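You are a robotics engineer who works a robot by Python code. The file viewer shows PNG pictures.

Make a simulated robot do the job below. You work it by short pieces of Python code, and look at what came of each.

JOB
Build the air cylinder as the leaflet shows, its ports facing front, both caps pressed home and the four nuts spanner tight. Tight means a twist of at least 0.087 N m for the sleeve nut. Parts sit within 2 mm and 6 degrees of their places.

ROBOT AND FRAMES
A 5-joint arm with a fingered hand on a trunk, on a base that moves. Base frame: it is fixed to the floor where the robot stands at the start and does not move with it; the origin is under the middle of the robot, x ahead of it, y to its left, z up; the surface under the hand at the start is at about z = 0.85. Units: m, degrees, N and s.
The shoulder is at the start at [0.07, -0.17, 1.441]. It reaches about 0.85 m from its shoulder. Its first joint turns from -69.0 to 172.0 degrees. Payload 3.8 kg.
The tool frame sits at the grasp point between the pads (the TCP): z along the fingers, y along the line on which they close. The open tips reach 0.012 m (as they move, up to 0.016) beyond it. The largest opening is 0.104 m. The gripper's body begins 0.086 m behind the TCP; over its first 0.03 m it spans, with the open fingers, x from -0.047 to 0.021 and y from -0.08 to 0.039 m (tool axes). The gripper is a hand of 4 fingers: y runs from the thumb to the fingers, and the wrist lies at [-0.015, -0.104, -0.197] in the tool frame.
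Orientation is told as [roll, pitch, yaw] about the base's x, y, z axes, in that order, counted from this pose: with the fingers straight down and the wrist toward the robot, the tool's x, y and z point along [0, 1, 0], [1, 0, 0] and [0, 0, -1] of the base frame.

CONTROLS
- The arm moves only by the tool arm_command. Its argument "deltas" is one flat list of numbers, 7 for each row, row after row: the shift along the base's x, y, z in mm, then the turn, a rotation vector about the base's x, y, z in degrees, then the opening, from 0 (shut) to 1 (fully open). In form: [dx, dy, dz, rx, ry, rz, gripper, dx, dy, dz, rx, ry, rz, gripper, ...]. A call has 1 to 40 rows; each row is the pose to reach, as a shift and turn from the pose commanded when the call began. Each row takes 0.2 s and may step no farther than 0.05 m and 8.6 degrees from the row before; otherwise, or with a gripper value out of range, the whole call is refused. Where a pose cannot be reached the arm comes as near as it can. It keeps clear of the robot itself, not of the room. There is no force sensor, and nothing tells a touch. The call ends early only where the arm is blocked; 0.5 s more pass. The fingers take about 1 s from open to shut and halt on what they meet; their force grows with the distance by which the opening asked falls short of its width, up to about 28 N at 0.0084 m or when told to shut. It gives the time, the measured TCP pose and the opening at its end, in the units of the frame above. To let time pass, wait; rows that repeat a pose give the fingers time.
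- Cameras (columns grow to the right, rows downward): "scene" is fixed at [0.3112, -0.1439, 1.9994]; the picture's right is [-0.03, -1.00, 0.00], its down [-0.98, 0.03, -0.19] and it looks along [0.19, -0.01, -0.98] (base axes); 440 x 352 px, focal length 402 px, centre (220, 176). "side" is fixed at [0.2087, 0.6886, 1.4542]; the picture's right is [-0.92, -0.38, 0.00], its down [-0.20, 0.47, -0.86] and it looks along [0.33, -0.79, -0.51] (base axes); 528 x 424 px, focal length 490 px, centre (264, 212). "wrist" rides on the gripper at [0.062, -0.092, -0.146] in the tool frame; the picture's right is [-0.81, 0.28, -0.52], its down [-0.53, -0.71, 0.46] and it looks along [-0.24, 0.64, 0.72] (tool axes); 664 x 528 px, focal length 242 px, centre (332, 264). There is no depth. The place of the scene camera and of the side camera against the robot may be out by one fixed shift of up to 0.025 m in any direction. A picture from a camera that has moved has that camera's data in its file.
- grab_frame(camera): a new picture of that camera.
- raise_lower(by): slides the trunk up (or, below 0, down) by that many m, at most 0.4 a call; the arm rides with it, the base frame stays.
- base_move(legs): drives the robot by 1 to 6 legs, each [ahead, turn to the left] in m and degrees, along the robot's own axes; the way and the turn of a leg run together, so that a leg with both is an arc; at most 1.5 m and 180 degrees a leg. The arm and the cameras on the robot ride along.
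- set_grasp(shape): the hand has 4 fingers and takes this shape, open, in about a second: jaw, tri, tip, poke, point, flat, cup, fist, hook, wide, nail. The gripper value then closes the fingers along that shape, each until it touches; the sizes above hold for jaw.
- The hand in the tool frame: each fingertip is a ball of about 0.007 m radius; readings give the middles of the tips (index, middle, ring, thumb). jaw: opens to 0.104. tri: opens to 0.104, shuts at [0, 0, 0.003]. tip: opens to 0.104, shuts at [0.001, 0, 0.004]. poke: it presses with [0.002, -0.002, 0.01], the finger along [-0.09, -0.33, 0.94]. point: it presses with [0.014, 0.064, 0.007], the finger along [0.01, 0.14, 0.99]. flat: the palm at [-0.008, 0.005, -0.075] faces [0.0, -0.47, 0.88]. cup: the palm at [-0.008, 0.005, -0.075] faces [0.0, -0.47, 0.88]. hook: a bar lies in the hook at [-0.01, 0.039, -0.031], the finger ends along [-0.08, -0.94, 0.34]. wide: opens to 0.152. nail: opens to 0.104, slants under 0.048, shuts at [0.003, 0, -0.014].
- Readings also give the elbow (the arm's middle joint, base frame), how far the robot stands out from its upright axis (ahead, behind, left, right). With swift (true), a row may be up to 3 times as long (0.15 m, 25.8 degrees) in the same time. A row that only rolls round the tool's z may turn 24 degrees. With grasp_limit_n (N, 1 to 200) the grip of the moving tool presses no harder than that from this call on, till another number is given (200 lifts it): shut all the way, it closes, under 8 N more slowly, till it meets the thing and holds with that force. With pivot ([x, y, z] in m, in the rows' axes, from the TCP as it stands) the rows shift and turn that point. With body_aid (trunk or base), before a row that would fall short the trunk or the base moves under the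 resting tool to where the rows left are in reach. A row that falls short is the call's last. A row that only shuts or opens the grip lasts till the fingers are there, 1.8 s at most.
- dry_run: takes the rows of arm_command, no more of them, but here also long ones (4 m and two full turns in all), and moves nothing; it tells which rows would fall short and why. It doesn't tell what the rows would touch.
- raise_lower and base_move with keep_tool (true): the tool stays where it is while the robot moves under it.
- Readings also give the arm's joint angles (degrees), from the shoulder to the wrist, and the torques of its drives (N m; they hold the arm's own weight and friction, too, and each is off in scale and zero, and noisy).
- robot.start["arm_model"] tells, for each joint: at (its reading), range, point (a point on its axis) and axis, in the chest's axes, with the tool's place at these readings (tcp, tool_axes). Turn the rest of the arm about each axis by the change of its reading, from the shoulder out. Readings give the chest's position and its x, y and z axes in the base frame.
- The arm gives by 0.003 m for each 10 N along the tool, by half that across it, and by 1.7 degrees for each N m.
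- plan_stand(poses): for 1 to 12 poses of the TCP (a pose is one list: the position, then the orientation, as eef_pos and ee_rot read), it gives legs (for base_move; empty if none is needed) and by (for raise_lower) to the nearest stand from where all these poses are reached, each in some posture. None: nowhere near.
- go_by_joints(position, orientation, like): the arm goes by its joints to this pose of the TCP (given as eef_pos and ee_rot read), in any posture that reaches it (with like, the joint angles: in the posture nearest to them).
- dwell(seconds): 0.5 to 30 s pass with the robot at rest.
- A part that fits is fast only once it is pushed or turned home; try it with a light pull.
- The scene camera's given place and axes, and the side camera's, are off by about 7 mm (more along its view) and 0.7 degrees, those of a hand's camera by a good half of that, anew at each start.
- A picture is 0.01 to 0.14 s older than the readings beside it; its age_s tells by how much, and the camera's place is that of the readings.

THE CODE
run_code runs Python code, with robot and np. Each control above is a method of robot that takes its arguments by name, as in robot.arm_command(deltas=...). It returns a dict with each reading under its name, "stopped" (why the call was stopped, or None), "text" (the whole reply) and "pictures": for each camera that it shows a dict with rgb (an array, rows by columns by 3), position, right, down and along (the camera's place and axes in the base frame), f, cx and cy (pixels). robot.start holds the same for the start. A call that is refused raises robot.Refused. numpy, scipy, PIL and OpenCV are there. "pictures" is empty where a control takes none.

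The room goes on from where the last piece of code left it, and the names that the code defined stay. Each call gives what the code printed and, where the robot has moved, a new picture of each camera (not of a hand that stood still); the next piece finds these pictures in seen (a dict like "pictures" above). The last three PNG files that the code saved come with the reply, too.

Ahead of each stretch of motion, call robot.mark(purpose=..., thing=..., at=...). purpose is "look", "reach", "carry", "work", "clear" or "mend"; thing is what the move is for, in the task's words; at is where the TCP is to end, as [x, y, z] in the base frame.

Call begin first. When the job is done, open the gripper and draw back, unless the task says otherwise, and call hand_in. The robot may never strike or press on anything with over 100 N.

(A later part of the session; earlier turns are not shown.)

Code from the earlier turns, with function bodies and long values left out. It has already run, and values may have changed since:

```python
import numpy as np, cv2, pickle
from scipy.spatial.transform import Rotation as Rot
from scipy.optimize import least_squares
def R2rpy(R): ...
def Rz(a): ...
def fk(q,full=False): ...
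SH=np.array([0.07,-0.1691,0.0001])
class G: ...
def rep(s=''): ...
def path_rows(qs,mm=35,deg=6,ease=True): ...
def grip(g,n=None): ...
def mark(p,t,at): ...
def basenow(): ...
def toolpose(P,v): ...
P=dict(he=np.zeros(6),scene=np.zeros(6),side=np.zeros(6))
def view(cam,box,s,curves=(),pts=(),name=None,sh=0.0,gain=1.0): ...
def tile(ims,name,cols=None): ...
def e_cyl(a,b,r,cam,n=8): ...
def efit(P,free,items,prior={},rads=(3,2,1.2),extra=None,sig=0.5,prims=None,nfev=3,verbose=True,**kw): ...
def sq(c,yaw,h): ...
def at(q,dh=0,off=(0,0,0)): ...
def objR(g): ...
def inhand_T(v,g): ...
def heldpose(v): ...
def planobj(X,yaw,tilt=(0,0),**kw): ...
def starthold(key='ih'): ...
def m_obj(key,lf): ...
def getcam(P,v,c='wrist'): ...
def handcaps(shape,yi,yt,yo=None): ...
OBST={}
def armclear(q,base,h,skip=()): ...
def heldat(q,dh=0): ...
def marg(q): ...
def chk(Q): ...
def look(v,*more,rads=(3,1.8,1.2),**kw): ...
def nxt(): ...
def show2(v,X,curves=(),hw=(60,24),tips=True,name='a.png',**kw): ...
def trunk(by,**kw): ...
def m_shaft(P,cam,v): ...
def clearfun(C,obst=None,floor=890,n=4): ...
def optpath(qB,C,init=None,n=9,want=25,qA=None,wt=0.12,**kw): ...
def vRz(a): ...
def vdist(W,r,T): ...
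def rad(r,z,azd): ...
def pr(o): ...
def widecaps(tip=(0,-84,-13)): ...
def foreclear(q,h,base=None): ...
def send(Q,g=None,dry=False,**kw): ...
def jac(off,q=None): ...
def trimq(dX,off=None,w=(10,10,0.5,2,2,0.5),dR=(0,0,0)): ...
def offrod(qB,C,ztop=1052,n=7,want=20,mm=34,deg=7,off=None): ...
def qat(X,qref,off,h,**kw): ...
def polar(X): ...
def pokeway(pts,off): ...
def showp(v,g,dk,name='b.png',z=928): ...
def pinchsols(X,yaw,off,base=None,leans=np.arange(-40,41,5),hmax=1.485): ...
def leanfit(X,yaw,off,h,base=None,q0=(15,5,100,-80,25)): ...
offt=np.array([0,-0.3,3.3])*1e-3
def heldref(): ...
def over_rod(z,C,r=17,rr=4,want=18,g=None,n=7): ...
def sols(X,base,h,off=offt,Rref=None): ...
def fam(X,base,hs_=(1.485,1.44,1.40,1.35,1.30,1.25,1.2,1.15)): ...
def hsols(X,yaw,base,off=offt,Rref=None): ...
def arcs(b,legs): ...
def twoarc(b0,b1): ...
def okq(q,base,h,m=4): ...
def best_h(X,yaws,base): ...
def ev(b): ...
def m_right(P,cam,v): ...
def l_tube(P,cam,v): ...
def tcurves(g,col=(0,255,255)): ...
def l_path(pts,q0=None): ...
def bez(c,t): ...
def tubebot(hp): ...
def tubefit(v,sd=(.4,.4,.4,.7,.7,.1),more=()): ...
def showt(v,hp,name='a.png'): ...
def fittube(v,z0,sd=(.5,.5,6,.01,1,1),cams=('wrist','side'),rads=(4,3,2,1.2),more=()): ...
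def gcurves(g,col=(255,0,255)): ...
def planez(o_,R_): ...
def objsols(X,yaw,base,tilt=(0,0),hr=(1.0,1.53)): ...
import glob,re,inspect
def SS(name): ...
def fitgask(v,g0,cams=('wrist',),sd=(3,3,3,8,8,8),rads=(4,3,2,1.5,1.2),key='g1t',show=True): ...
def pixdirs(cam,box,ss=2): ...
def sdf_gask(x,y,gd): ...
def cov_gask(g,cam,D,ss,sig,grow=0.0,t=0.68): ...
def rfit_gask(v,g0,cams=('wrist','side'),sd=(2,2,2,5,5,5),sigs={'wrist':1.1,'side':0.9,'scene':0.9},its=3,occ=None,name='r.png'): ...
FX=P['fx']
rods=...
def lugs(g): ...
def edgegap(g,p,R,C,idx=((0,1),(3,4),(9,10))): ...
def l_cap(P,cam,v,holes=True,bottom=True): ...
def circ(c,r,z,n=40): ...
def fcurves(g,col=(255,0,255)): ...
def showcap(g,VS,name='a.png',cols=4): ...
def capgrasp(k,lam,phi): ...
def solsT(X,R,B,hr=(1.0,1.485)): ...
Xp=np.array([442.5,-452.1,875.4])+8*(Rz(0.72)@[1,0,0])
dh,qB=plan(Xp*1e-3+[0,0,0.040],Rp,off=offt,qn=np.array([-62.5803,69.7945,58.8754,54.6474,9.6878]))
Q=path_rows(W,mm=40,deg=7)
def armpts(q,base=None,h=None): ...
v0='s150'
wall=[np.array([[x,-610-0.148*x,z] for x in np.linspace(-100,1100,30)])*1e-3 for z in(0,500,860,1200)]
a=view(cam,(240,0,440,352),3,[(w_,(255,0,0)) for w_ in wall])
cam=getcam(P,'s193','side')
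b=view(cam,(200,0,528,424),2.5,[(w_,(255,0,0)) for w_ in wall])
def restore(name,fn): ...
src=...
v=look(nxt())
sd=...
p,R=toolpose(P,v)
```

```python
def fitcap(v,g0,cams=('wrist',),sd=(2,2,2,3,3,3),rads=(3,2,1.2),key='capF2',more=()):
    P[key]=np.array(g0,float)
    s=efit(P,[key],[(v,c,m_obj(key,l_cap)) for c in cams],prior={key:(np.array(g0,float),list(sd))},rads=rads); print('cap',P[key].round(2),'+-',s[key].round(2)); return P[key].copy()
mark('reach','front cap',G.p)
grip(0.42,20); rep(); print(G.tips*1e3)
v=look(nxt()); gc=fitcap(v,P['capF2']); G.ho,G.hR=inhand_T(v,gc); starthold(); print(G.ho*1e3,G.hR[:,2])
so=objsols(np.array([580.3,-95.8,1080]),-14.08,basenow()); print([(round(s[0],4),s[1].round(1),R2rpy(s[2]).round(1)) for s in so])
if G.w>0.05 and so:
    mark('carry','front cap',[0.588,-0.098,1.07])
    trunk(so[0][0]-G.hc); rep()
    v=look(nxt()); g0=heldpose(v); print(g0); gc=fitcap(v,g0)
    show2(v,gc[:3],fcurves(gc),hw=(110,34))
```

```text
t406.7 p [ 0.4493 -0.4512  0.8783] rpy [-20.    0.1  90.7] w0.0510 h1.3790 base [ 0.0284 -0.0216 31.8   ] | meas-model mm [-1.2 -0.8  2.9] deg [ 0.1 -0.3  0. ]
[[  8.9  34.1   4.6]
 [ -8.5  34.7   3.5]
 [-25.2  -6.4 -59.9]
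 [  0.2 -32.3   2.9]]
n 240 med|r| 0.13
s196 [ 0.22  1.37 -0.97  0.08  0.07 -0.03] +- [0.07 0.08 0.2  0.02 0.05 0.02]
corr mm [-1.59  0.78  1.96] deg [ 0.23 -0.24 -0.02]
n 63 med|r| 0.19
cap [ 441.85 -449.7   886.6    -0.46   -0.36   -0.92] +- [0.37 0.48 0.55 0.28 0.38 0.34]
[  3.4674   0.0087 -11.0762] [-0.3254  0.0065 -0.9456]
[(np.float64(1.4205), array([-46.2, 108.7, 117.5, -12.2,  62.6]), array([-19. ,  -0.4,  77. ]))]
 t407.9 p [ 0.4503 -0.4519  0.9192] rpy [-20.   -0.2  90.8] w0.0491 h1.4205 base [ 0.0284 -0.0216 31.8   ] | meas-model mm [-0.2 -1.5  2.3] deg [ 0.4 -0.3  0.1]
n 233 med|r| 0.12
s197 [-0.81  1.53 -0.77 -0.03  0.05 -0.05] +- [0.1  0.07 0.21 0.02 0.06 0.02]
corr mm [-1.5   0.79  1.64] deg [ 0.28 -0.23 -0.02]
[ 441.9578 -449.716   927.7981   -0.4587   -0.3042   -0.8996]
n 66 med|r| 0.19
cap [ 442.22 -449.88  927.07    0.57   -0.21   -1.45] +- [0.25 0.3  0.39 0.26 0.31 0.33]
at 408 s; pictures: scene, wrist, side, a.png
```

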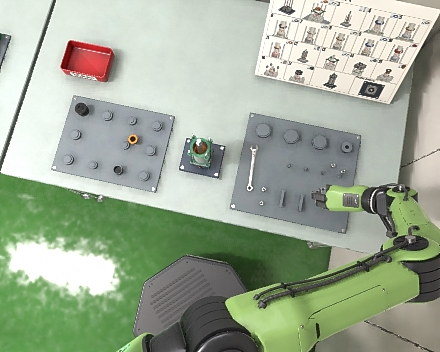

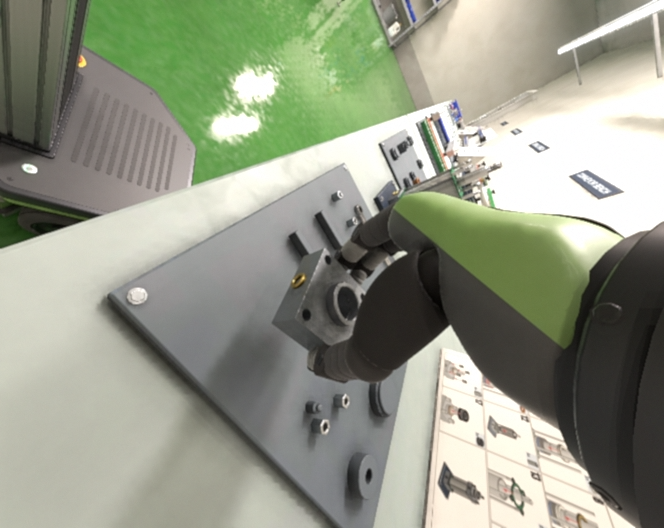

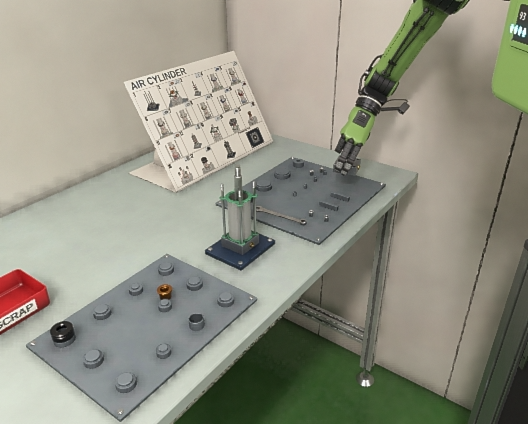

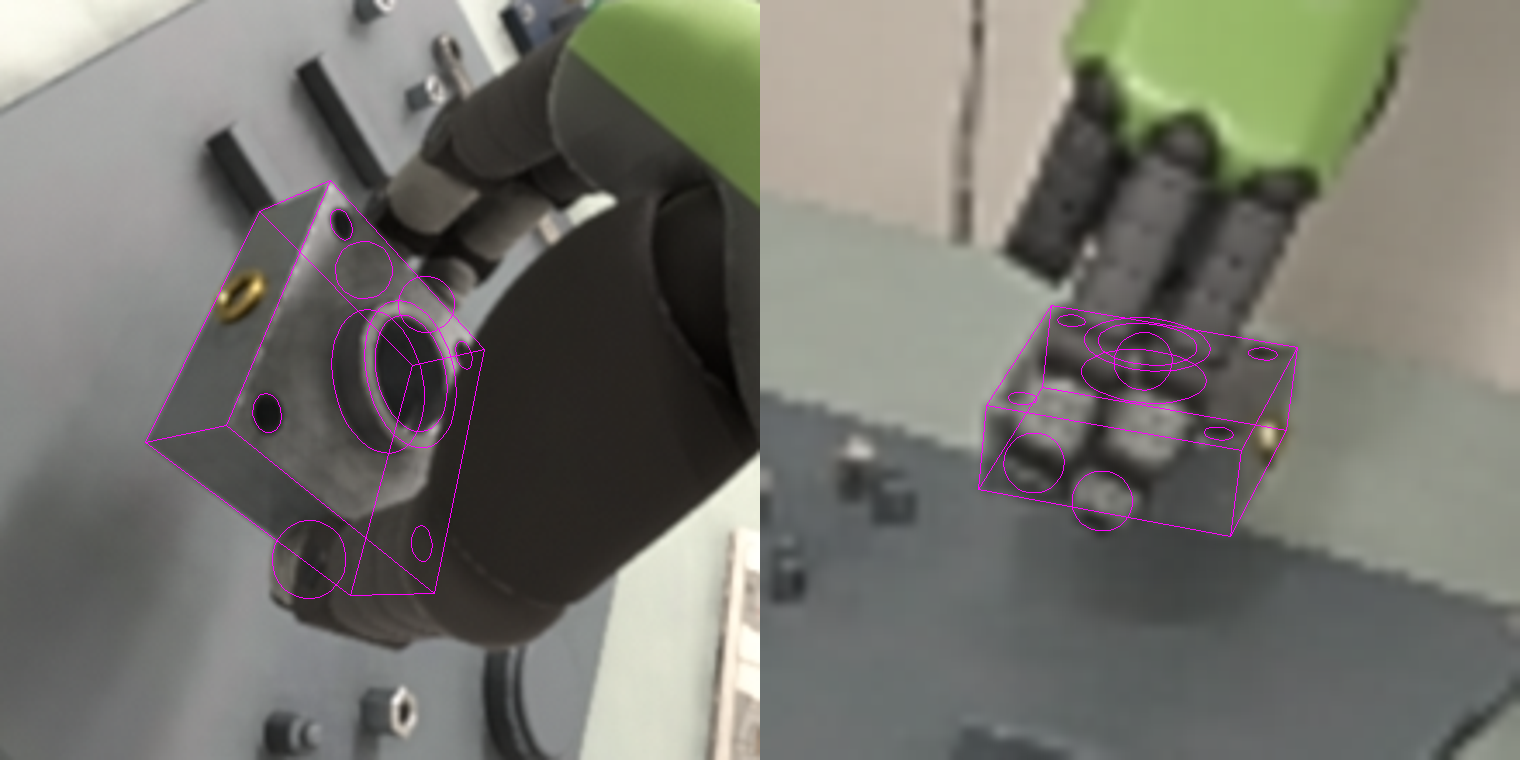

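```python
G.ho,G.hR=inhand_T(v,gc); starthold(); print(G.ho*1e3,G.hR[:,2],G.tips*1e3)
del OBST['capF']
og=G.ho*1e3; Rg=G.hR; Ch=handcaps('tri',36,-36)
Cc=[(og+Rg@np.array([x,-21,-14]),og+Rg@np.array([x,21,-14]),13.5) for x in(-21,-7,7,21)]
so=objsols(np.array([580.3,-95.8,1082]),-14.08,basenow()); print([(round(s[0],4),s[1].round(1),R2rpy(s[2]).round(1)) for s in so],G.hc)
qB=so[0][1]; print(heldat(qB))
W=optpath(qB,Ch+Cc,want=22,n=9,floor=885)
Q=path_rows(W,mm=32,deg=6); print(len(Q), chk(Q))
cf=clearfun(Ch+Cc,floor=860)
for q in Q: print(q.round(0),np.round(heldat(q),0),'%.0f'%cf(q).min(),'%.0f'%marg(q),armclear(q,G.base,G.hc))
```

```text
[  3.4727  -0.1549 -10.3068] [-0.3163  0.005  -0.9486] [[  8.9  34.1   4.6]
 [ -8.5  34.7   3.5]
 [-25.7  -3.7 -65.3]
 [  0.8 -32.9   2.9]]
[(np.float64(1.4237), array([-46.4, 109.3, 117.7, -12.8,  64.2]), array([-18.4,  -0.3,  76. ]))] 1.4204759540204528
[ 580.3     -95.8    1078.8028    0.       76.0061]
19 True
[-62.  71.  62.  54.   9.] [ 448. -440.  931.    3.   92.] 43 4 (79, 'fore', 'wall')
[-61.  72.  63.  56.   8.] [ 460. -418.  940.    6.   96.] 50 5 (91, 'fore', 'wall')
[-59.  73.  64.  59.   7.] [ 474. -392.  952.   10.  100.] 60 7 (106, 'fore', 'wall')
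[-58.  74.  65.  61.   6.] [ 488. -367.  964.   14.  104.] 71 8 (123, 'fore', 'wall')
[-56.  75.  67.  62.   5.] [ 502. -342.  977.   17.  107.] 82 10 (142, 'fore', 'wall')
[-54.  77.  69.  62.   6.] [ 515. -317.  991.   20.  110.] 94 12 (161, 'upper', 'wall')
[-52.  78.  72.  62.   6.] [ 528. -291. 1005.   22.  112.] 108 14 (165, 'upper', 'wall')
[-50.  80.  75.  61.   8.] [ 541. -266. 1019.   23.  114.] 103 16 (170, 'upper', 'wall')
[-48.  82.  78.  59.  11.] [ 553. -240. 1034.   24.  115.] 78 18 (176, 'upper', 'wall')
[-46.  84.  81.  55.  15.] [ 566. -214. 1048.   23.  114.] 57 20 (168, 'wrist', 'cage')
[-44.  87.  85.  50.  20.] [ 578. -188. 1063.   22.  113.] 44 22 (151, 'wrist', 'cage')
[-43.  91.  90.  42.  27.] [ 590. -160. 1077.   19.  109.] 27 23 (139, 'wrist', 'cage')
[-41.  95.  96.  33.  34.] [ 599. -133. 1091.   16.  104.] 23 25 (134, 'wrist', 'cage')
[-41.  98. 101.  24.  41.] [ 601. -115. 1095.   12.   99.] 22 25 (131, 'wrist', 'cage')
[-41. 102. 105.  15.  48.] [ 601. -102. 1098.    9.   94.] 23 25 (131, 'wrist', 'cage')
[-42. 104. 110.   6.  53.] [ 599.  -94. 1098.    7.   88.] 23 24 (132, 'wrist', 'cage')
[-43. 107. 113.  -2.  58.] [ 593.  -92. 1092.    4.   83.] 18 23 (129, 'wrist', 'cage')
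[-45. 108. 116.  -9.  62.] [ 585.  -94. 1083.    1.   78.] 9 21 (123, 'wrist', 'cage')
[-46. 109. 118. -13.  64.] [ 580.  -96. 1079.    0.   76.] 5 20 (120, 'wrist', 'cage')
at 408 s; pictures: scene, wrist, side
```

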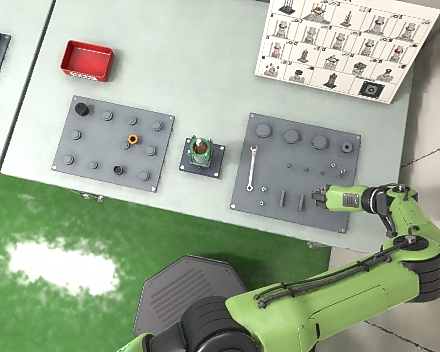

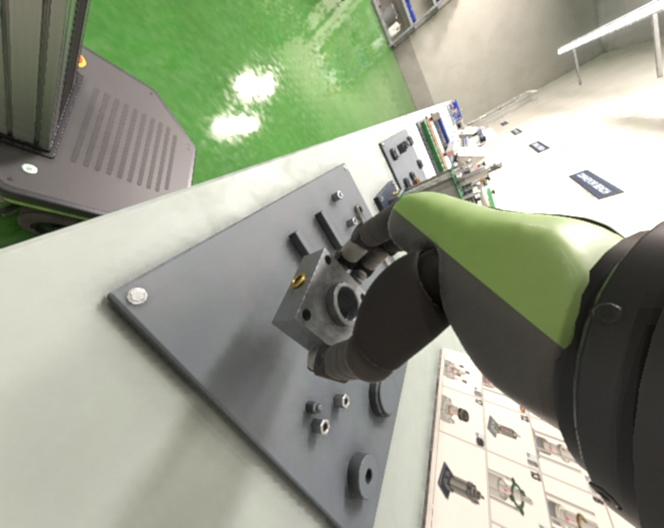

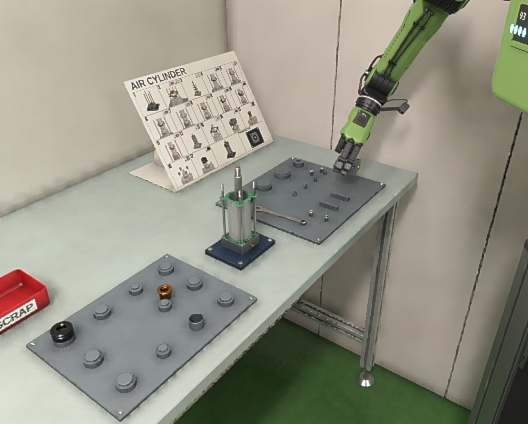

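```python
src='''
def optpath2(qB,C,init=None,n=9,want=25,qA=None,wt=0.12,wr=0.5,**kw):
    qA=G.q if qA is None else qA; cf=clearfun(C,**kw); t=np.arange(1,n)/n
    x0=np.array([qA+a*(qB-qA) for a in t]) if init is None else np.array(init)
    c0,c1=max(cf(qA).min(),1),max(cf(qB).min(),1); m=len(x0)+1; tt=np.arange(1,2*m)/(2*m); need=np.minimum(want,np.minimum(c0+150*tt,c1+150*(1-tt)))
    def f(x):
        Q=np.r_[[qA],x.reshape(-1,5),[qB]]; M=np.empty((2*m-1,5)); M[0::2]=0.5*(Q[1:]+Q[:-1]); M[1::2]=Q[1:-1]
        F=[fk(q) for q in Q]; Pp=np.array([a[0] for a in F])*1e3; RR=np.array([a[1] for a in F]); dR=np.degrees(Rot.from_matrix(RR[1:]@RR[:-1].transpose(0,2,1)).as_rotvec())
        pen=[np.sqrt((np.maximum(w-cf(q),0)**4).sum()**0.5) for q,w in zip(M,need)]
        lim=np.array([max(4-marg(q),0) for q in Q[1:-1]])
        return np.r_[0.2*np.diff(Q,axis=0).ravel(),0.4*np.diff(Q,2,axis=0).ravel(),wt*np.diff(Pp,axis=0).ravel(),wt*np.diff(Pp,2,axis=0).ravel(),wr*dR.ravel(),3*np.array(pen),5*lim]
    s=least_squares(f,x0.ravel(),max_nfev=25); return list(s.x.reshape(-1,5))+[qB]
'''
open('lib48.py','w').write(src); exec(src)
G.dp=np.array([-1.2,-1.6,1.0])*1e-3
so=objsols(np.array([580.3,-95.8,1082]),-14.08,basenow()); qB=so[0][1]; print(heldat(qB))
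W=optpath2(qB,Ch+Cc,want=22,n=9,floor=885,wr=0.8)
Q=path_rows(W,mm=32,deg=6); ok=chk(Q); print(len(Q), ok)
cs=[cf(q).min() for q in Q]
for q,c_ in zip(Q,cs): print(q.round(0),np.round(heldat(q),0),'%.0f'%c_,'%.0f'%marg(q),armclear(q,G.base,G.hc))
if ok and min(cs)>3.5 and min(armclear(q,G.base,G.hc)[0] for q in Q)>50:
    mark('carry','front cap',at(qB)); send(Q); rep()
    v=look(nxt(),m_shaft); g0=heldpose(v); print(g0); gc=fitcap(v,g0,cams=('wrist','side'))
    show2(v,gc[:3]-[0,0,20],fcurves(gc),hw=(110,44))
```

```text
[ 580.3     -95.8    1080.26      0.       76.0061]
17 True
[-63.  71.  62.  52.  11.] [ 452. -445.  930.    1.   91.] 42 3 (81, 'fore', 'wall')
[-62.  74.  64.  51.  14.] [ 471. -427.  937.    1.   91.] 49 4 (98, 'fore', 'wall')
[-61.  76.  66.  50.  18.] [ 492. -405.  946.    2.   91.] 57 5 (120, 'fore', 'wall')
[-59.  78.  68.  48.  21.] [ 513. -383.  954.    3.   91.] 65 7 (143, 'fore', 'wall')
[-58.  81.  71.  46.  25.] [ 532. -359.  963.    4.   90.] 74 8 (167, 'upper', 'wall')
[-56.  83.  73.  43.  28.] [ 549. -335.  973.    5.   90.] 83 10 (174, 'upper', 'wall')
[-54.  85.  76.  40.  31.] [ 565. -310.  984.    6.   89.] 94 12 (180, 'upper', 'wall')
[-53.  87.  79.  37.  35.] [ 580. -285.  996.    6.   88.] 104 13 (187, 'upper', 'wall')
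[-51.  90.  83.  34.  38.] [ 593. -260. 1009.    7.   88.] 82 15 (170, 'wrist', 'cage')
[-49.  92.  86.  30.  42.] [ 605. -234. 1023.    7.   87.] 59 17 (153, 'wrist', 'cage')
[-48.  95.  90.  26.  46.] [ 614. -208. 1039.    7.   86.] 43 18 (140, 'wrist', 'cage')
[-46.  98.  94.  21.  50.] [ 621. -181. 1055.    7.   85.] 33 20 (131, 'wrist', 'cage')
[-45. 101.  98.  16.  54.] [ 626. -155. 1072.    6.   83.] 27 21 (129, 'wrist', 'cage')
[-43. 104. 103.   9.  58.] [ 624. -127. 1087.    5.   82.] 22 23 (131, 'wrist', 'cage')
[-43. 108. 110.  -1.  62.] [ 613. -101. 1098.    4.   79.] 24 23 (135, 'wrist', 'cage')
[-45. 109. 116. -10.  64.] [ 591.  -95. 1087.    1.   77.] 13 21 (127, 'wrist', 'cage')
[-46. 110. 118. -13.  65.] [ 580.  -96. 1080.    0.   76.] 7 20 (122, 'wrist', 'cage')
 t412.2 p [ 0.587  -0.0966  1.0735] rpy [-18.4  -0.1  75.9] w0.0491 h1.4205 base [ 0.0284 -0.0216 31.8   ] | meas-model mm [-0.9 -1.   2.9] deg [ 0.1 -0.1 -0.1]
n 275 med|r| 0.13
s198 [-0.23 -0.62 -0.21 -0.07 -0.01  0.01] +- [0.21 0.12 0.19 0.03 0.06 0.02]
corr mm [-1.18 -0.98  2.82] deg [-0.01 -0.13 -0.09]
[ 580.305   -95.127  1082.0813  -14.1477   -0.295     0.0934]
n 181 med|r| 0.25
cap [ 580.5   -95.41 1081.66  -14.37   -0.71   -0.44] +- [0.1  0.09 0.12 0.21 0.22 0.25]
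at 412 s; pictures: scene, wrist, side, a.png
```

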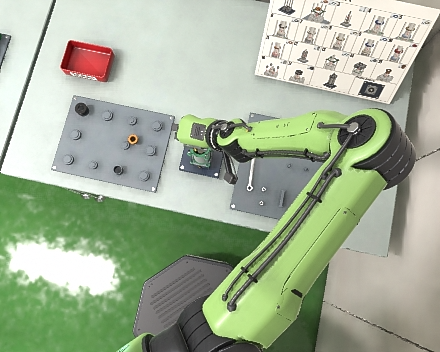

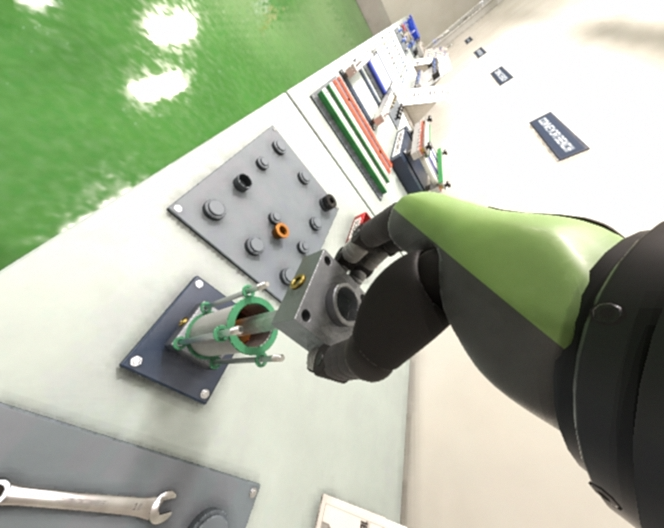

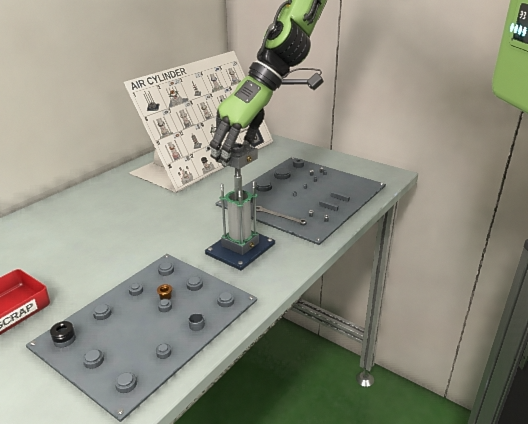

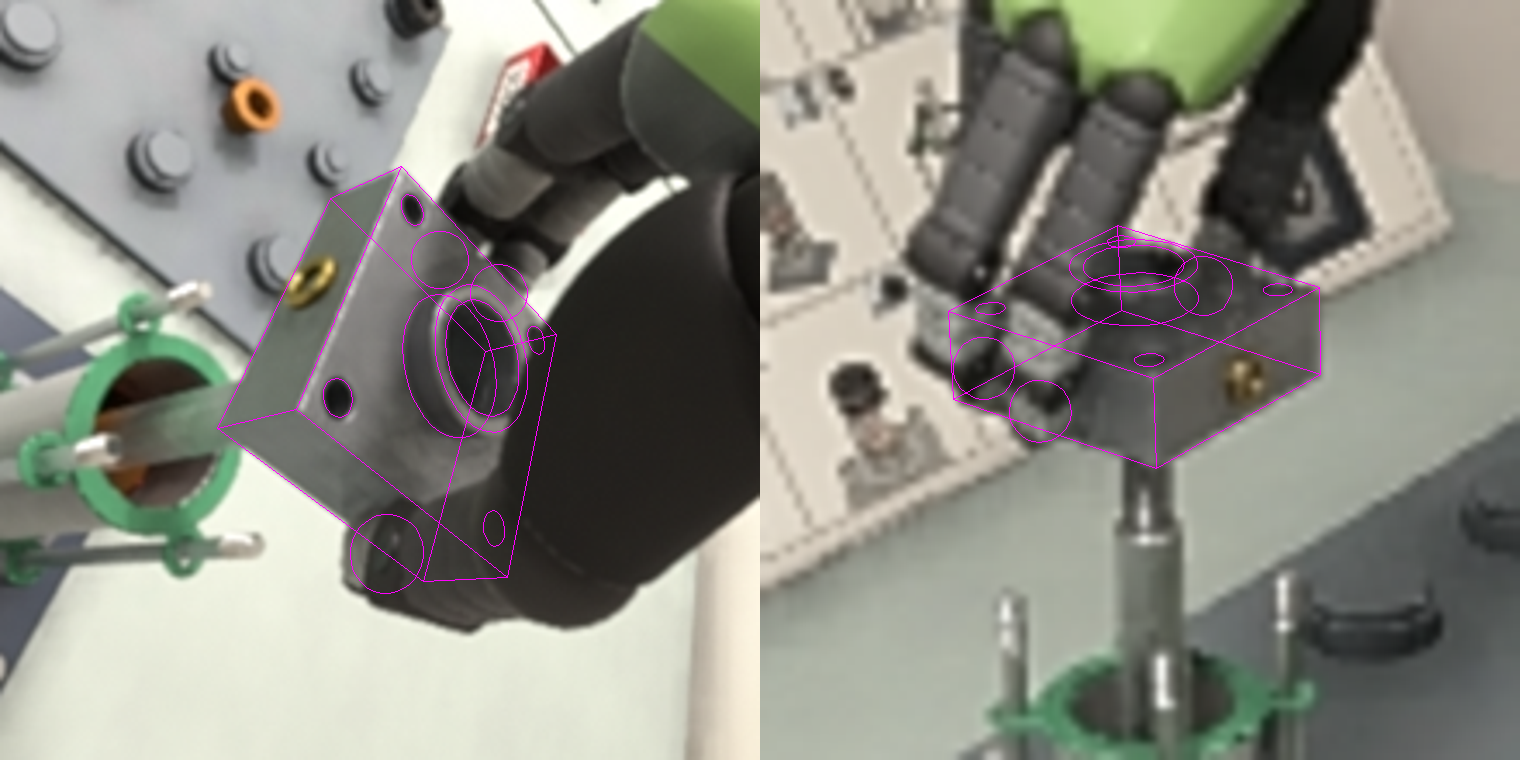

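```python
G.ho,G.hR=inhand_T(v,gc); starthold(); print(G.ho*1e3,G.hR[:,2])
mark('carry','front cap',at(G.q,-0.048))
trunk(-0.048); rep()
v=look(nxt()); g0=heldpose(v); print(g0); gc=fitcap(v,g0,cams=('wrist','side'))
gw=fitcap(v,g0,cams=('wrist',))
show2(v,gc[:3]-[0,0,20],fcurves(gc)+[(r,(0,255,255)) for r in rods],hw=(80,36),tips=False)
```

```text
[ 3.3635 -0.3839 -9.8248] [-0.3061  0.0097 -0.9519]
 t413.4 p [ 0.5882 -0.0959  1.0265] rpy [-18.4  -0.1  76. ] w0.0492 h1.3725 base [ 0.0284 -0.0216 31.8   ] | meas-model mm [ 0.3 -0.3  3.9] deg [ 0.1 -0.1 -0. ]
n 247 med|r| 0.11
s199 [-0.36 -0.18 -0.89 -0.09 -0.1  -0.05] +- [0.16 0.09 0.18 0.03 0.06 0.02]
corr mm [-0.61  0.15  2.71] deg [-0.02 -0.25 -0.06]
[ 581.0271  -94.277  1033.5415  -14.345    -0.7138   -0.5486]
n 169 med|r| 0.36
cap [ 581.27  -94.14 1033.27  -14.17   -0.53   -0.51] +- [0.12 0.1  0.13 0.22 0.24 0.27]
n 64 med|r| 0.21
cap [ 580.54  -94.67 1034.18  -14.47   -0.89   -0.7 ] +- [0.32 0.24 0.42 0.25 0.33 0.34]
at 413 s; pictures: scene, wrist, side, a.png
```

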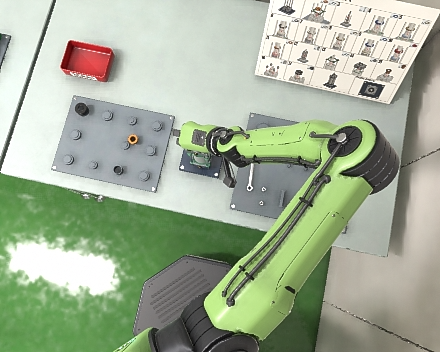

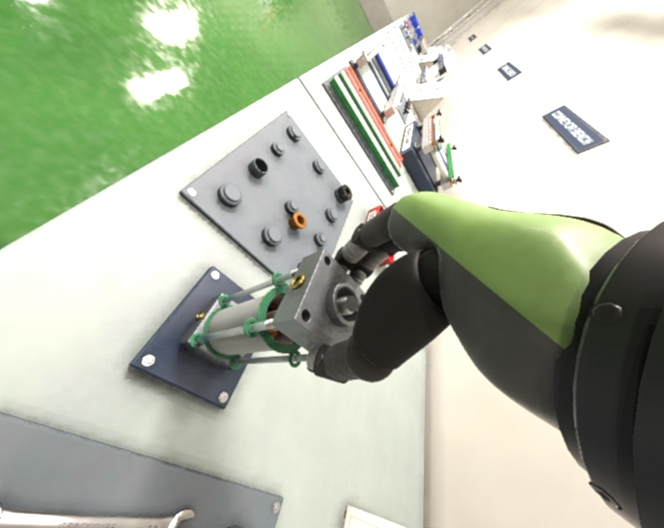

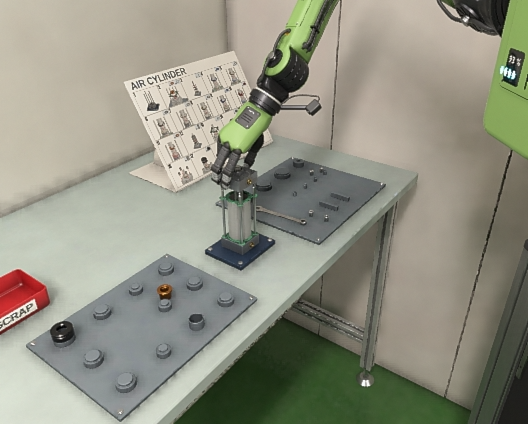

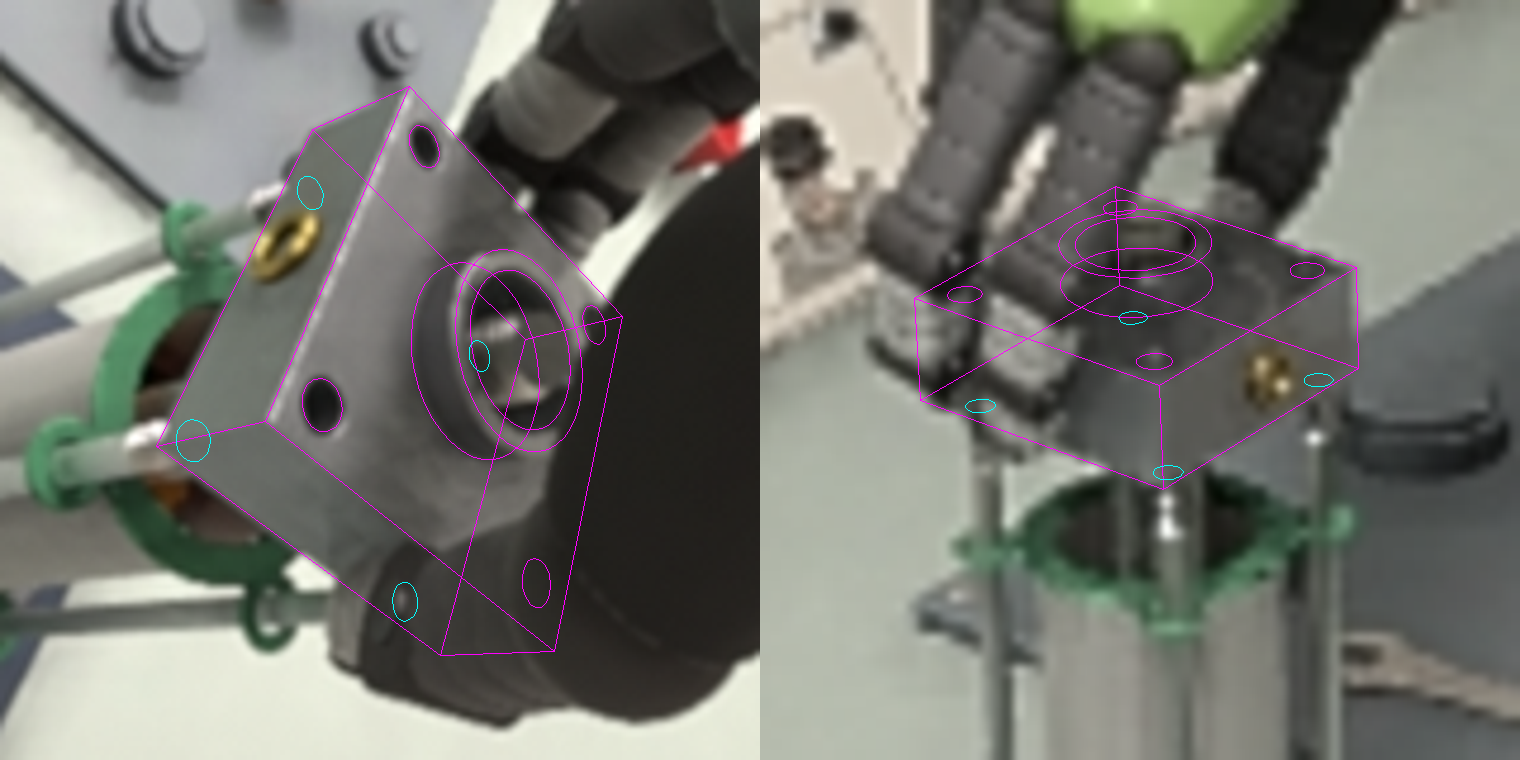

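```python
def m_rodsonly(P,cam,v):
    f=P['fx2']; o=[]
    for e in sq(f,f[2],22.41): o.append((e_cyl([*e,982],[*e,996],2.7,cam,8),None)); o.append((e_cyl([*e,930],[*e,975],2.7,cam,8),None))
    return o
def rodfit(v,cams=('wrist',)):
    P['fx2']=P['fx'].copy(); s=efit(P,['fx2'],[(v,c,m_rodsonly) for c in cams],prior={'fx2':(P['fx'].copy(),[1,1,1])},rads=(1.5,1.2),prims=lambda P,v:[('c',580.3,-95.8,23.5,889,977.5),('c',580.3,-95.8,26.7,977,979.5)]); print('rods',P['fx2'].round(2),s['fx2'].round(2))
rodfit(v); rodfit(v,('side',))
gm=0.5*(g0+0.5*(gc+gw)); print(gm)
G.ho,G.hR=inhand_T(v,gm); starthold()
dh,q=planobj([FX[0],FX[1],gm[2]],FX[2]); print(dh,q-G.q,G.lag,heldat(q))
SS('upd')
```

```text
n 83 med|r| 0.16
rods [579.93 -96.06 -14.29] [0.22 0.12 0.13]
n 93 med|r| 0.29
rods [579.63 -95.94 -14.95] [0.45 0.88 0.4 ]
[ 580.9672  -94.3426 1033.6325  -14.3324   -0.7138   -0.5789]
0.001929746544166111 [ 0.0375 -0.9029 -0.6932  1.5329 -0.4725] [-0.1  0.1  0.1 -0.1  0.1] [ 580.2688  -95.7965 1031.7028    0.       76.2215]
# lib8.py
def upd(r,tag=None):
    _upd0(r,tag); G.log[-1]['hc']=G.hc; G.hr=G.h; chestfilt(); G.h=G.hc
at 413 s; pictures: none, as the robot has not moved
```

```python
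print(G.log[-1].keys()); print([k for k in G.r.keys()])
prev=None
for l in G.log[-24:]:
    qm=np.array(l['qm']) if 'qm' in l else None
    print({k:(np.round(x,2) if k in('q','qm','qc','t','hc') else None) for k,x in l.items() if k in('q','qm','qc','t','hc')})
```

```text
dict_keys(['t', 'p', 'R', 'cp', 'cR', 'base', 'qr', 'q', 'w', 'tips', 'tq', 'tag', 'shape', 'hc'])
['stopped', 'text', 'time', 'eef_pos', 'ee_rot', 'width', 'shape', 'fingertips', 'joint angles', 'joint torques', 'elbow', 'trunk travel left (down, up)', 'robot x, y, heading', 'stands out', 'chest position', 'chest axes', 'pictures']
{'t': np.float64(382.6), 'q': array([-61.09, 103.36,  93.94, -22.74, 143.13]), 'hc': np.float64(1.34)}
{'t': np.float64(383.7), 'q': array([-61.09, 103.36,  93.94, -22.74, 143.13]), 'hc': np.float64(1.3)}
{'t': np.float64(385.0), 'q': array([-61.09, 103.36,  93.94, -22.74, 143.13]), 'hc': np.float64(1.3)}
{'t': np.float64(386.0), 'q': array([-61.09, 103.36,  93.94, -22.74, 143.13]), 'hc': np.float64(1.32)}
{'t': np.float64(386.6), 'q': array([-61.09, 103.36,  93.94, -22.74, 143.13]), 'hc': np.float64(1.32)}
{'t': np.float64(388.1), 'q': array([-61.09, 103.36,  93.94, -22.74, 143.13]), 'hc': np.float64(1.4)}
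{'t': np.float64(391.6), 'q': array([-44.22, 103.84, 119.26, -13.19,  61.54]), 'hc': np.float64(1.4)}
{'t': np.float64(392.2), 'q': array([-44.35, 103.95, 118.97, -12.78,  60.96]), 'hc': np.float64(1.4)}
{'t': np.float64(393.4), 'q': array([-44.35, 103.95, 118.97, -12.78,  60.96]), 'hc': np.float64(1.36)}
{'t': np.float64(394.2), 'q': array([-44.35, 103.95, 118.97, -12.78,  60.96]), 'hc': np.float64(1.35)}
{'t': np.float64(394.9), 'q': array([-43.08, 100.69, 119.43, -13.17,  57.45]), 'hc': np.float64(1.35)}
{'t': np.float64(395.7), 'q': array([-43.08, 100.69, 119.43, -13.17,  57.45]), 'hc': np.float64(1.34)}
{'t': np.float64(396.4), 'q': array([-43.28, 100.02, 119.15, -12.92,  56.76]), 'hc': np.float64(1.34)}
{'t': np.float64(397.2), 'q': array([-43.28, 100.02, 119.15, -12.92,  56.76]), 'hc': np.float64(1.35)}
{'t': np.float64(397.7), 'q': array([-43.17, 100.37, 119.05, -12.81,  57.12]), 'hc': np.float64(1.35)}
{'t': np.float64(398.6), 'q': array([-43.17, 100.37, 119.05, -12.81,  57.12]), 'hc': np.float64(1.34)}
{'t': np.float64(399.4), 'q': array([-43.17, 100.37, 119.05, -12.81,  57.12]), 'hc': np.float64(1.34)}
{'t': np.float64(400.9), 'q': array([-43.17, 100.37, 119.05, -12.81,  57.12]), 'hc': np.float64(1.42)}
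{'t': np.float64(404.3), 'q': array([-62.99,  70.06,  61.09,  52.52,   9.76]), 'hc': np.float64(1.42)}
{'t': np.float64(405.4), 'q': array([-62.99,  70.06,  61.09,  52.52,   9.76]), 'hc': np.float64(1.38)}
{'t': np.float64(406.7), 'q': array([-62.99,  70.06,  61.09,  52.52,   9.76]), 'hc': np.float64(1.38)}
{'t': np.float64(407.9), 'q': array([-62.99,  70.06,  61.09,  52.52,   9.76]), 'hc': np.float64(1.42)}
{'t': np.float64(412.2), 'q': array([-46.29, 109.77, 118.  , -13.06,  64.69]), 'hc': np.float64(1.42)}
{'t': np.float64(413.4), 'q': array([-46.29, 109.77, 118.  , -13.06,  64.69]), 'hc': np.float64(1.37)}
at 413 s; pictures: none, as the robot has not moved
```

```python
for l in G.log[-20:]:
    print('%.1f'%l['t'],np.round(np.array(l['qr'])-l['q'],2),np.round(l['tq'],1),np.round(np.array(l['cp'])*1e3,1),'%.1f'%(l['hc']*1e3))
print(jac(G.ho).round(2))
```

```text
386.6 [ 0.19 -0.66 -0.24  0.24 -0.93] [ 9.7  7.4 -2.  -0.3  0. ] [  31.5  -26.4 1321.4] 1319.0
388.1 [ 0.29 -0.66 -0.24  0.24 -0.83] [ 9.2  7.7 -2.2 -0.3  0.1] [  33.3  -27.2 1404.3] 1402.0
391.6 [ 0.02 -1.04  0.04 -0.11 -1.04] [9.6 8.6 0.7 0.1 0.1] [  31.8  -26.6 1406.8] 1402.0
392.2 [-0.15 -0.55  0.13 -0.22 -0.46] [10.1  8.9  0.7  0.1  0.1] [  31.1  -27.  1403.1] 1402.0
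393.4 [-0.15 -0.55 -0.07 -0.12 -0.46] [10.5  8.4  1.2  0.   0.1] [  31.1  -26.9 1365.3] 1361.6
394.2 [-0.05 -0.65  0.03 -0.12 -0.56] [10.3  7.9  0.6  0.1 -0. ] [  31.4  -27.6 1355.6] 1352.6
394.9 [ 0.08 -1.19 -0.03 -0.03 -1.25] [10.3  9.1  1.3  0.   0. ] [  31.4  -28.  1355.6] 1352.6
395.7 [ 0.08 -0.99 -0.13  0.17 -1.05] [ 8.6  8.7  0.8  0.1 -0. ] [  32.6  -26.9 1347.1] 1343.4
396.4 [ 0.08 -1.22 -0.05  0.12 -1.26] [9.1 8.2 1.5 0.1 0.1] [  32.4  -27.1 1347.2] 1343.4
397.2 [-0.02 -1.02 -0.15  0.12 -1.06] [9.7 9.2 1.5 0.  0.1] [  32.4  -27.5 1356.1] 1353.1
397.7 [ 0.07 -1.07 -0.05  0.11 -1.12] [10.1  9.   0.7  0.2  0.1] [  32.3  -27.6 1356. ] 1353.1
398.6 [ 0.17 -0.87 -0.05  0.01 -0.92] [ 9.3  8.1  1.1  0.2 -0. ] [  32.2  -27.5 1341.4] 1338.2
399.4 [ 0.07 -0.87 -0.05  0.01 -0.92] [9.6 8.5 1.2 0.1 0. ] [  32.5  -27.7 1341.4] 1338.2
400.9 [ 0.07 -0.97  0.15 -0.29 -1.12] [10.2  9.1  1.6  0.   0.1] [  32.5  -27.3 1423. ] 1421.0
404.3 [ 0.29 -0.46 -0.39  0.38 -0.46] [-4.6  7.6 -1.9  0.4  0.1] [  32.4  -27.1 1423.3] 1421.0
405.4 [ 0.19 -0.36 -0.39  0.38 -0.36] [-4.6  7.  -2.   0.4 -0. ] [  31.9  -27.7 1382.4] 1379.0
406.7 [ 0.19 -0.36 -0.29  0.28 -0.46] [-4.1  7.8 -2.1  0.4  0. ] [  32.2  -28.  1382.4] 1379.0
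407.9 [ 0.19 -0.46 -0.29  0.38 -0.46] [-3.6  7.9 -2.6  0.7  0.1] [  33.1  -27.5 1423.3] 1420.5
412.2 [-0.01 -0.37  0.2  -0.44 -0.39] [12.6  8.4 -0.   0.1  0. ] [  31.   -27.  1424.4] 1420.5
413.4 [ 0.09 -0.17  0.3  -0.34 -0.29] [11.9  7.6  0.2  0.  -0. ] [  31.   -27.  1375.3] 1372.5
[[ 5.08  1.65 -7.43 -3.1  -0.47]
 [ 3.12  1.55  4.46  2.03  0.38]
 [ 6.33  2.12  0.18 -0.09  0.02]
 [ 0.52 -0.59  0.4   0.4   0.39]
 [-0.85 -0.36  0.64  0.64  0.52]
 [ 0.    0.72  0.65  0.65 -0.76]]
at 413 s; pictures: none, as the robot has not moved
```

```python
def lstrim(dX,dR,off,w=(10,10,3,2,2,3)):
    J=jac(off); w=np.array(w,float); d=np.linalg.lstsq(np.r_[J*w[:,None],0.05*np.eye(5)],np.r_[np.r_[dX,dR]*w,np.zeros(5)],rcond=None)[0]; print('dq',d.round(2),'gives',(J@d).round(2),'want',np.round(np.r_[dX,dR],2)); return G.q+d
offb=G.ho+G.hR@np.array([0,0,-0.0215])
def captrim(g,tgt=(580.15,-95.9,-14.15),dz=0.0):
    b=g[:3]+objR(g)@[0,0,-21.5]; print('bottom',b.round(2))
    return lstrim([tgt[0]-b[0],tgt[1]-b[1],dz],[-g[4],-g[5],tgt[2]-g[3]],offb)
q=captrim(gm)
mark('carry','front cap',at(q))
send([q]); rep()
v=look(nxt()); g0=heldpose(v); print(g0); gc=fitcap(v,g0,cams=('wrist','side')); gw=fitcap(v,g0,cams=('wrist',)); rodfit(v)
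gm=0.5*(g0+0.5*(gc+gw)); print(gm, gm[:3]+objR(gm)@[0,0,-21.5])
```

```text
bottom [ 581.18  -94.61 1012.14]
dq [ 0.67 -2.43  0.4  -0.4  -2.27] gives [-1.   -1.22 -0.87  0.9  -0.87 -0.03] want [-1.03 -1.29  0.    0.71  0.58  0.18]
 t413.9 p [ 0.5863 -0.0979  1.0253] rpy [-19.4  -0.9  76. ] w0.0490 h1.3725 base [ 0.0284 -0.0216 31.8   ] | meas-model mm [-0.3 -1.1  3.5] deg [-0.3 -0.4 -0. ]
n 243 med|r| 0.12
s200 [-0.41 -0.41 -0.29 -0.1  -0.06 -0.03] +- [0.16 0.1  0.18 0.03 0.06 0.02]
corr mm [-1.17 -1.01  2.47] deg [-0.35 -0.44 -0.08]
[ 578.9979  -96.8344 1032.4764  -14.3891   -0.1508   -1.6563]
n 167 med|r| 0.34
cap [ 578.98  -96.8  1032.52  -14.01    0.13   -1.64] +- [0.12 0.1  0.13 0.22 0.24 0.26]
n 65 med|r| 0.18
cap [ 578.44  -97.2  1033.25  -14.19   -0.08   -1.96] +- [0.33 0.24 0.41 0.25 0.33 0.33]
n 83 med|r| 0.19
rods [579.99 -96.11 -14.27] [0.24 0.14 0.14]
[ 578.8543  -96.9166 1032.6796  -14.2445   -0.064    -1.7276] [ 579.5025  -96.9406 1011.1894]
at 414 s; pictures: scene, wrist, side
```

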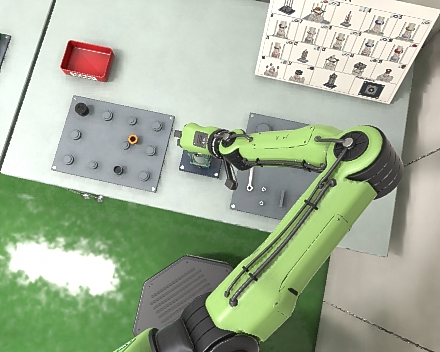

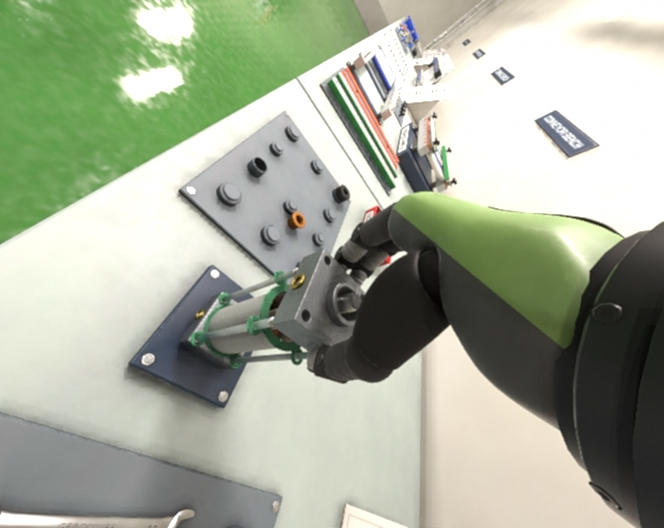

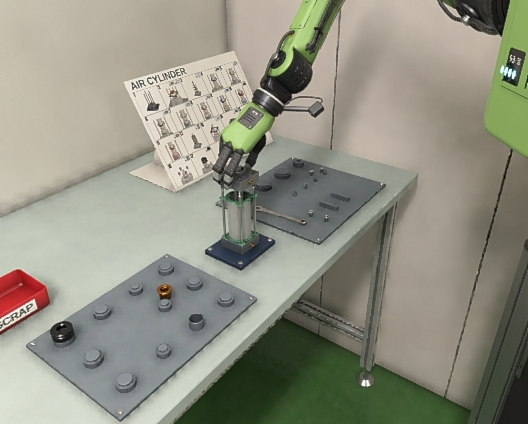

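```python
G.ho,G.hR=inhand_T(v,gm); starthold(); offb=G.ho+G.hR@np.array([0,0,-0.0215])
for ty in (0,0.5,1.0,1.7):
    lstrim([0.55,0.85,0],[0,ty,0.1],offb,w=(10,10,0.01,3,3,3))
```

```text
dq [ 0.08  0.27 -0.02  0.11  0.2 ] gives [ 0.55  0.85  1.05  0.   -0.    0.1 ] want [0.55 0.85 0.   0.   0.   0.1 ]
dq [-0.11  0.72 -0.35  0.69  0.87] gives [0.55 0.85 0.72 0.   0.5  0.1 ] want [0.55 0.85 0.   0.   0.5  0.1 ]
dq [-0.3   1.18 -0.69  1.28  1.53] gives [0.55 0.85 0.39 0.   1.   0.1 ] want [0.55 0.85 0.   0.   1.   0.1 ]
dq [-0.56  1.82 -1.16  2.1   2.46] gives [ 0.55  0.85 -0.08  0.    1.7   0.1 ] want [0.55 0.85 0.   0.   1.7  0.1 ]
at 414 s; pictures: none, as the robot has not moved
```

```python
q=lstrim([0.5,0.75,0],[0.05,1.6,0.1],offb,w=(10,10,0.01,3,3,3))
send([q]); rep()
def capnow(v):
    g0=heldpose(v); print('pred',g0.round(2)); gc=fitcap(v,g0,cams=('wrist','side')); gw=fitcap(v,g0,cams=('wrist',)); rodfit(v)
    gm=0.5*(gc+gw); print('mean',gm.round(2),'bottom',(gm[:3]+objR(gm)@[0,0,-21.5]).round(2)); return gm
v=look(nxt()); gm=capnow(v)
```

```text
dq [-0.51  1.63 -1.11  2.02  2.25] gives [ 0.5   0.75 -0.14  0.05  1.6   0.1 ] want [0.5  0.75 0.   0.05 1.6  0.1 ]
 t414.6 p [ 0.5875 -0.0964  1.0257] rpy [-17.8  -0.8  76. ] w0.0490 h1.3725 base [ 0.0284 -0.0216 31.8   ] | meas-model mm [ 0.1 -0.4  4.2] deg [ 0.  -0.5 -0.1]
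n 244 med|r| 0.12
s201 [-0.48  0.06 -0.04  0.   -0.07  0.02] +- [0.16 0.1  0.18 0.03 0.06 0.02]
corr mm [-0.33 -1.04  3.25] deg [-0.02 -0.46 -0.08]
pred [ 580.76  -96.21 1033.41  -14.17    0.29   -0.13]
n 171 med|r| 0.35
cap [ 580.79  -96.15 1033.37  -13.85    0.72   -0.09] +- [0.12 0.1  0.14 0.22 0.24 0.27]
n 66 med|r| 0.21
cap [ 580.4   -96.43 1033.9   -14.01    0.34   -0.2 ] +- [0.31 0.24 0.4  0.25 0.32 0.34]
n 83 med|r| 0.19
rods [579.99 -96.07 -14.25] [0.22 0.13 0.14]
mean [ 580.6   -96.29 1033.63  -13.93    0.53   -0.14] bottom [ 580.65  -96.09 1012.14]
at 415 s; pictures: scene, wrist, side
```

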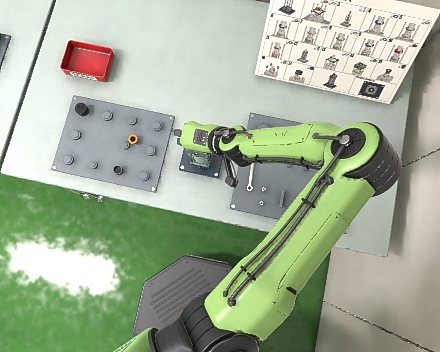

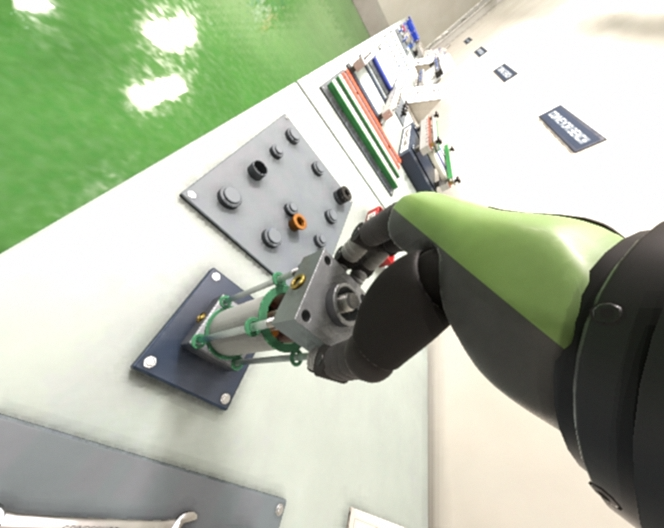

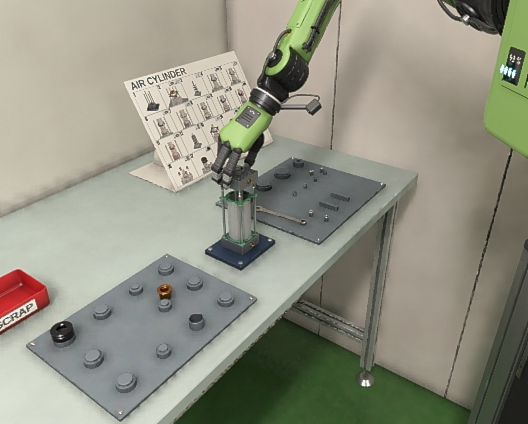

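```python
G.ho,G.hR=inhand_T(v,0.5*(gm+heldpose(v))); starthold(); offb=G.ho+G.hR@np.array([0,0,-0.0215]); print(G.lag)
q=trimq([-0.75,-0.05,0],offb)
mark('carry','front cap',at(q,-0.006))
send([q]); trunk(-0.006); rep(); print(G.r['joint torques'])
v=look(nxt()); gm=capnow(v)
show2(v,gm[:3]-[0,0,20],fcurves(gm)+[(r,(0,255,255)) for r in rods],hw=(80,36),tips=False)
```

```text
[-0.1  0.1 -0.1  0.1  0.1]
trim dq [-0.08  0.    0.    0.1  -0.  ] gives [-0.75 -0.05 -0.5  -0.    0.13  0.07]
 t416.0 p [ 0.5865 -0.0963  1.0167] rpy [-17.8  -0.8  76. ] w0.0490 h1.3665 base [ 0.0284 -0.0216 31.8   ] | meas-model mm [-0.2 -0.2  1.7] deg [ 0.  -0.6 -0.1]
[13.23, 8.69, 1.06, 0.84, 0.03, -0.02, 0.1]
n 235 med|r| 0.11
s202 [-0.29 -0.34  0.82 -0.03 -0.07 -0.07] +- [0.15 0.09 0.18 0.03 0.06 0.02]
corr mm [-0.58 -0.44  2.56] deg [-0.05 -0.58 -0.2 ]
pred [ 579.74  -95.7  1026.32  -14.1     0.38   -0.13]
n 168 med|r| 0.37
cap [ 579.8   -95.73 1026.16  -14.06    0.47    0.05] +- [0.12 0.1  0.14 0.22 0.24 0.27]
n 69 med|r| 0.25
cap [ 579.19  -96.17 1027.05  -14.27    0.09   -0.37] +- [0.3  0.22 0.39 0.24 0.31 0.33]
n 75 med|r| 0.22
rods [579.98 -96.07 -14.31] [0.24 0.15 0.15]
mean [ 579.49  -95.95 1026.61  -14.16    0.28   -0.16] bottom [ 579.55  -95.85 1005.11]
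at 416 s; pictures: scene, wrist, side, a.png
```

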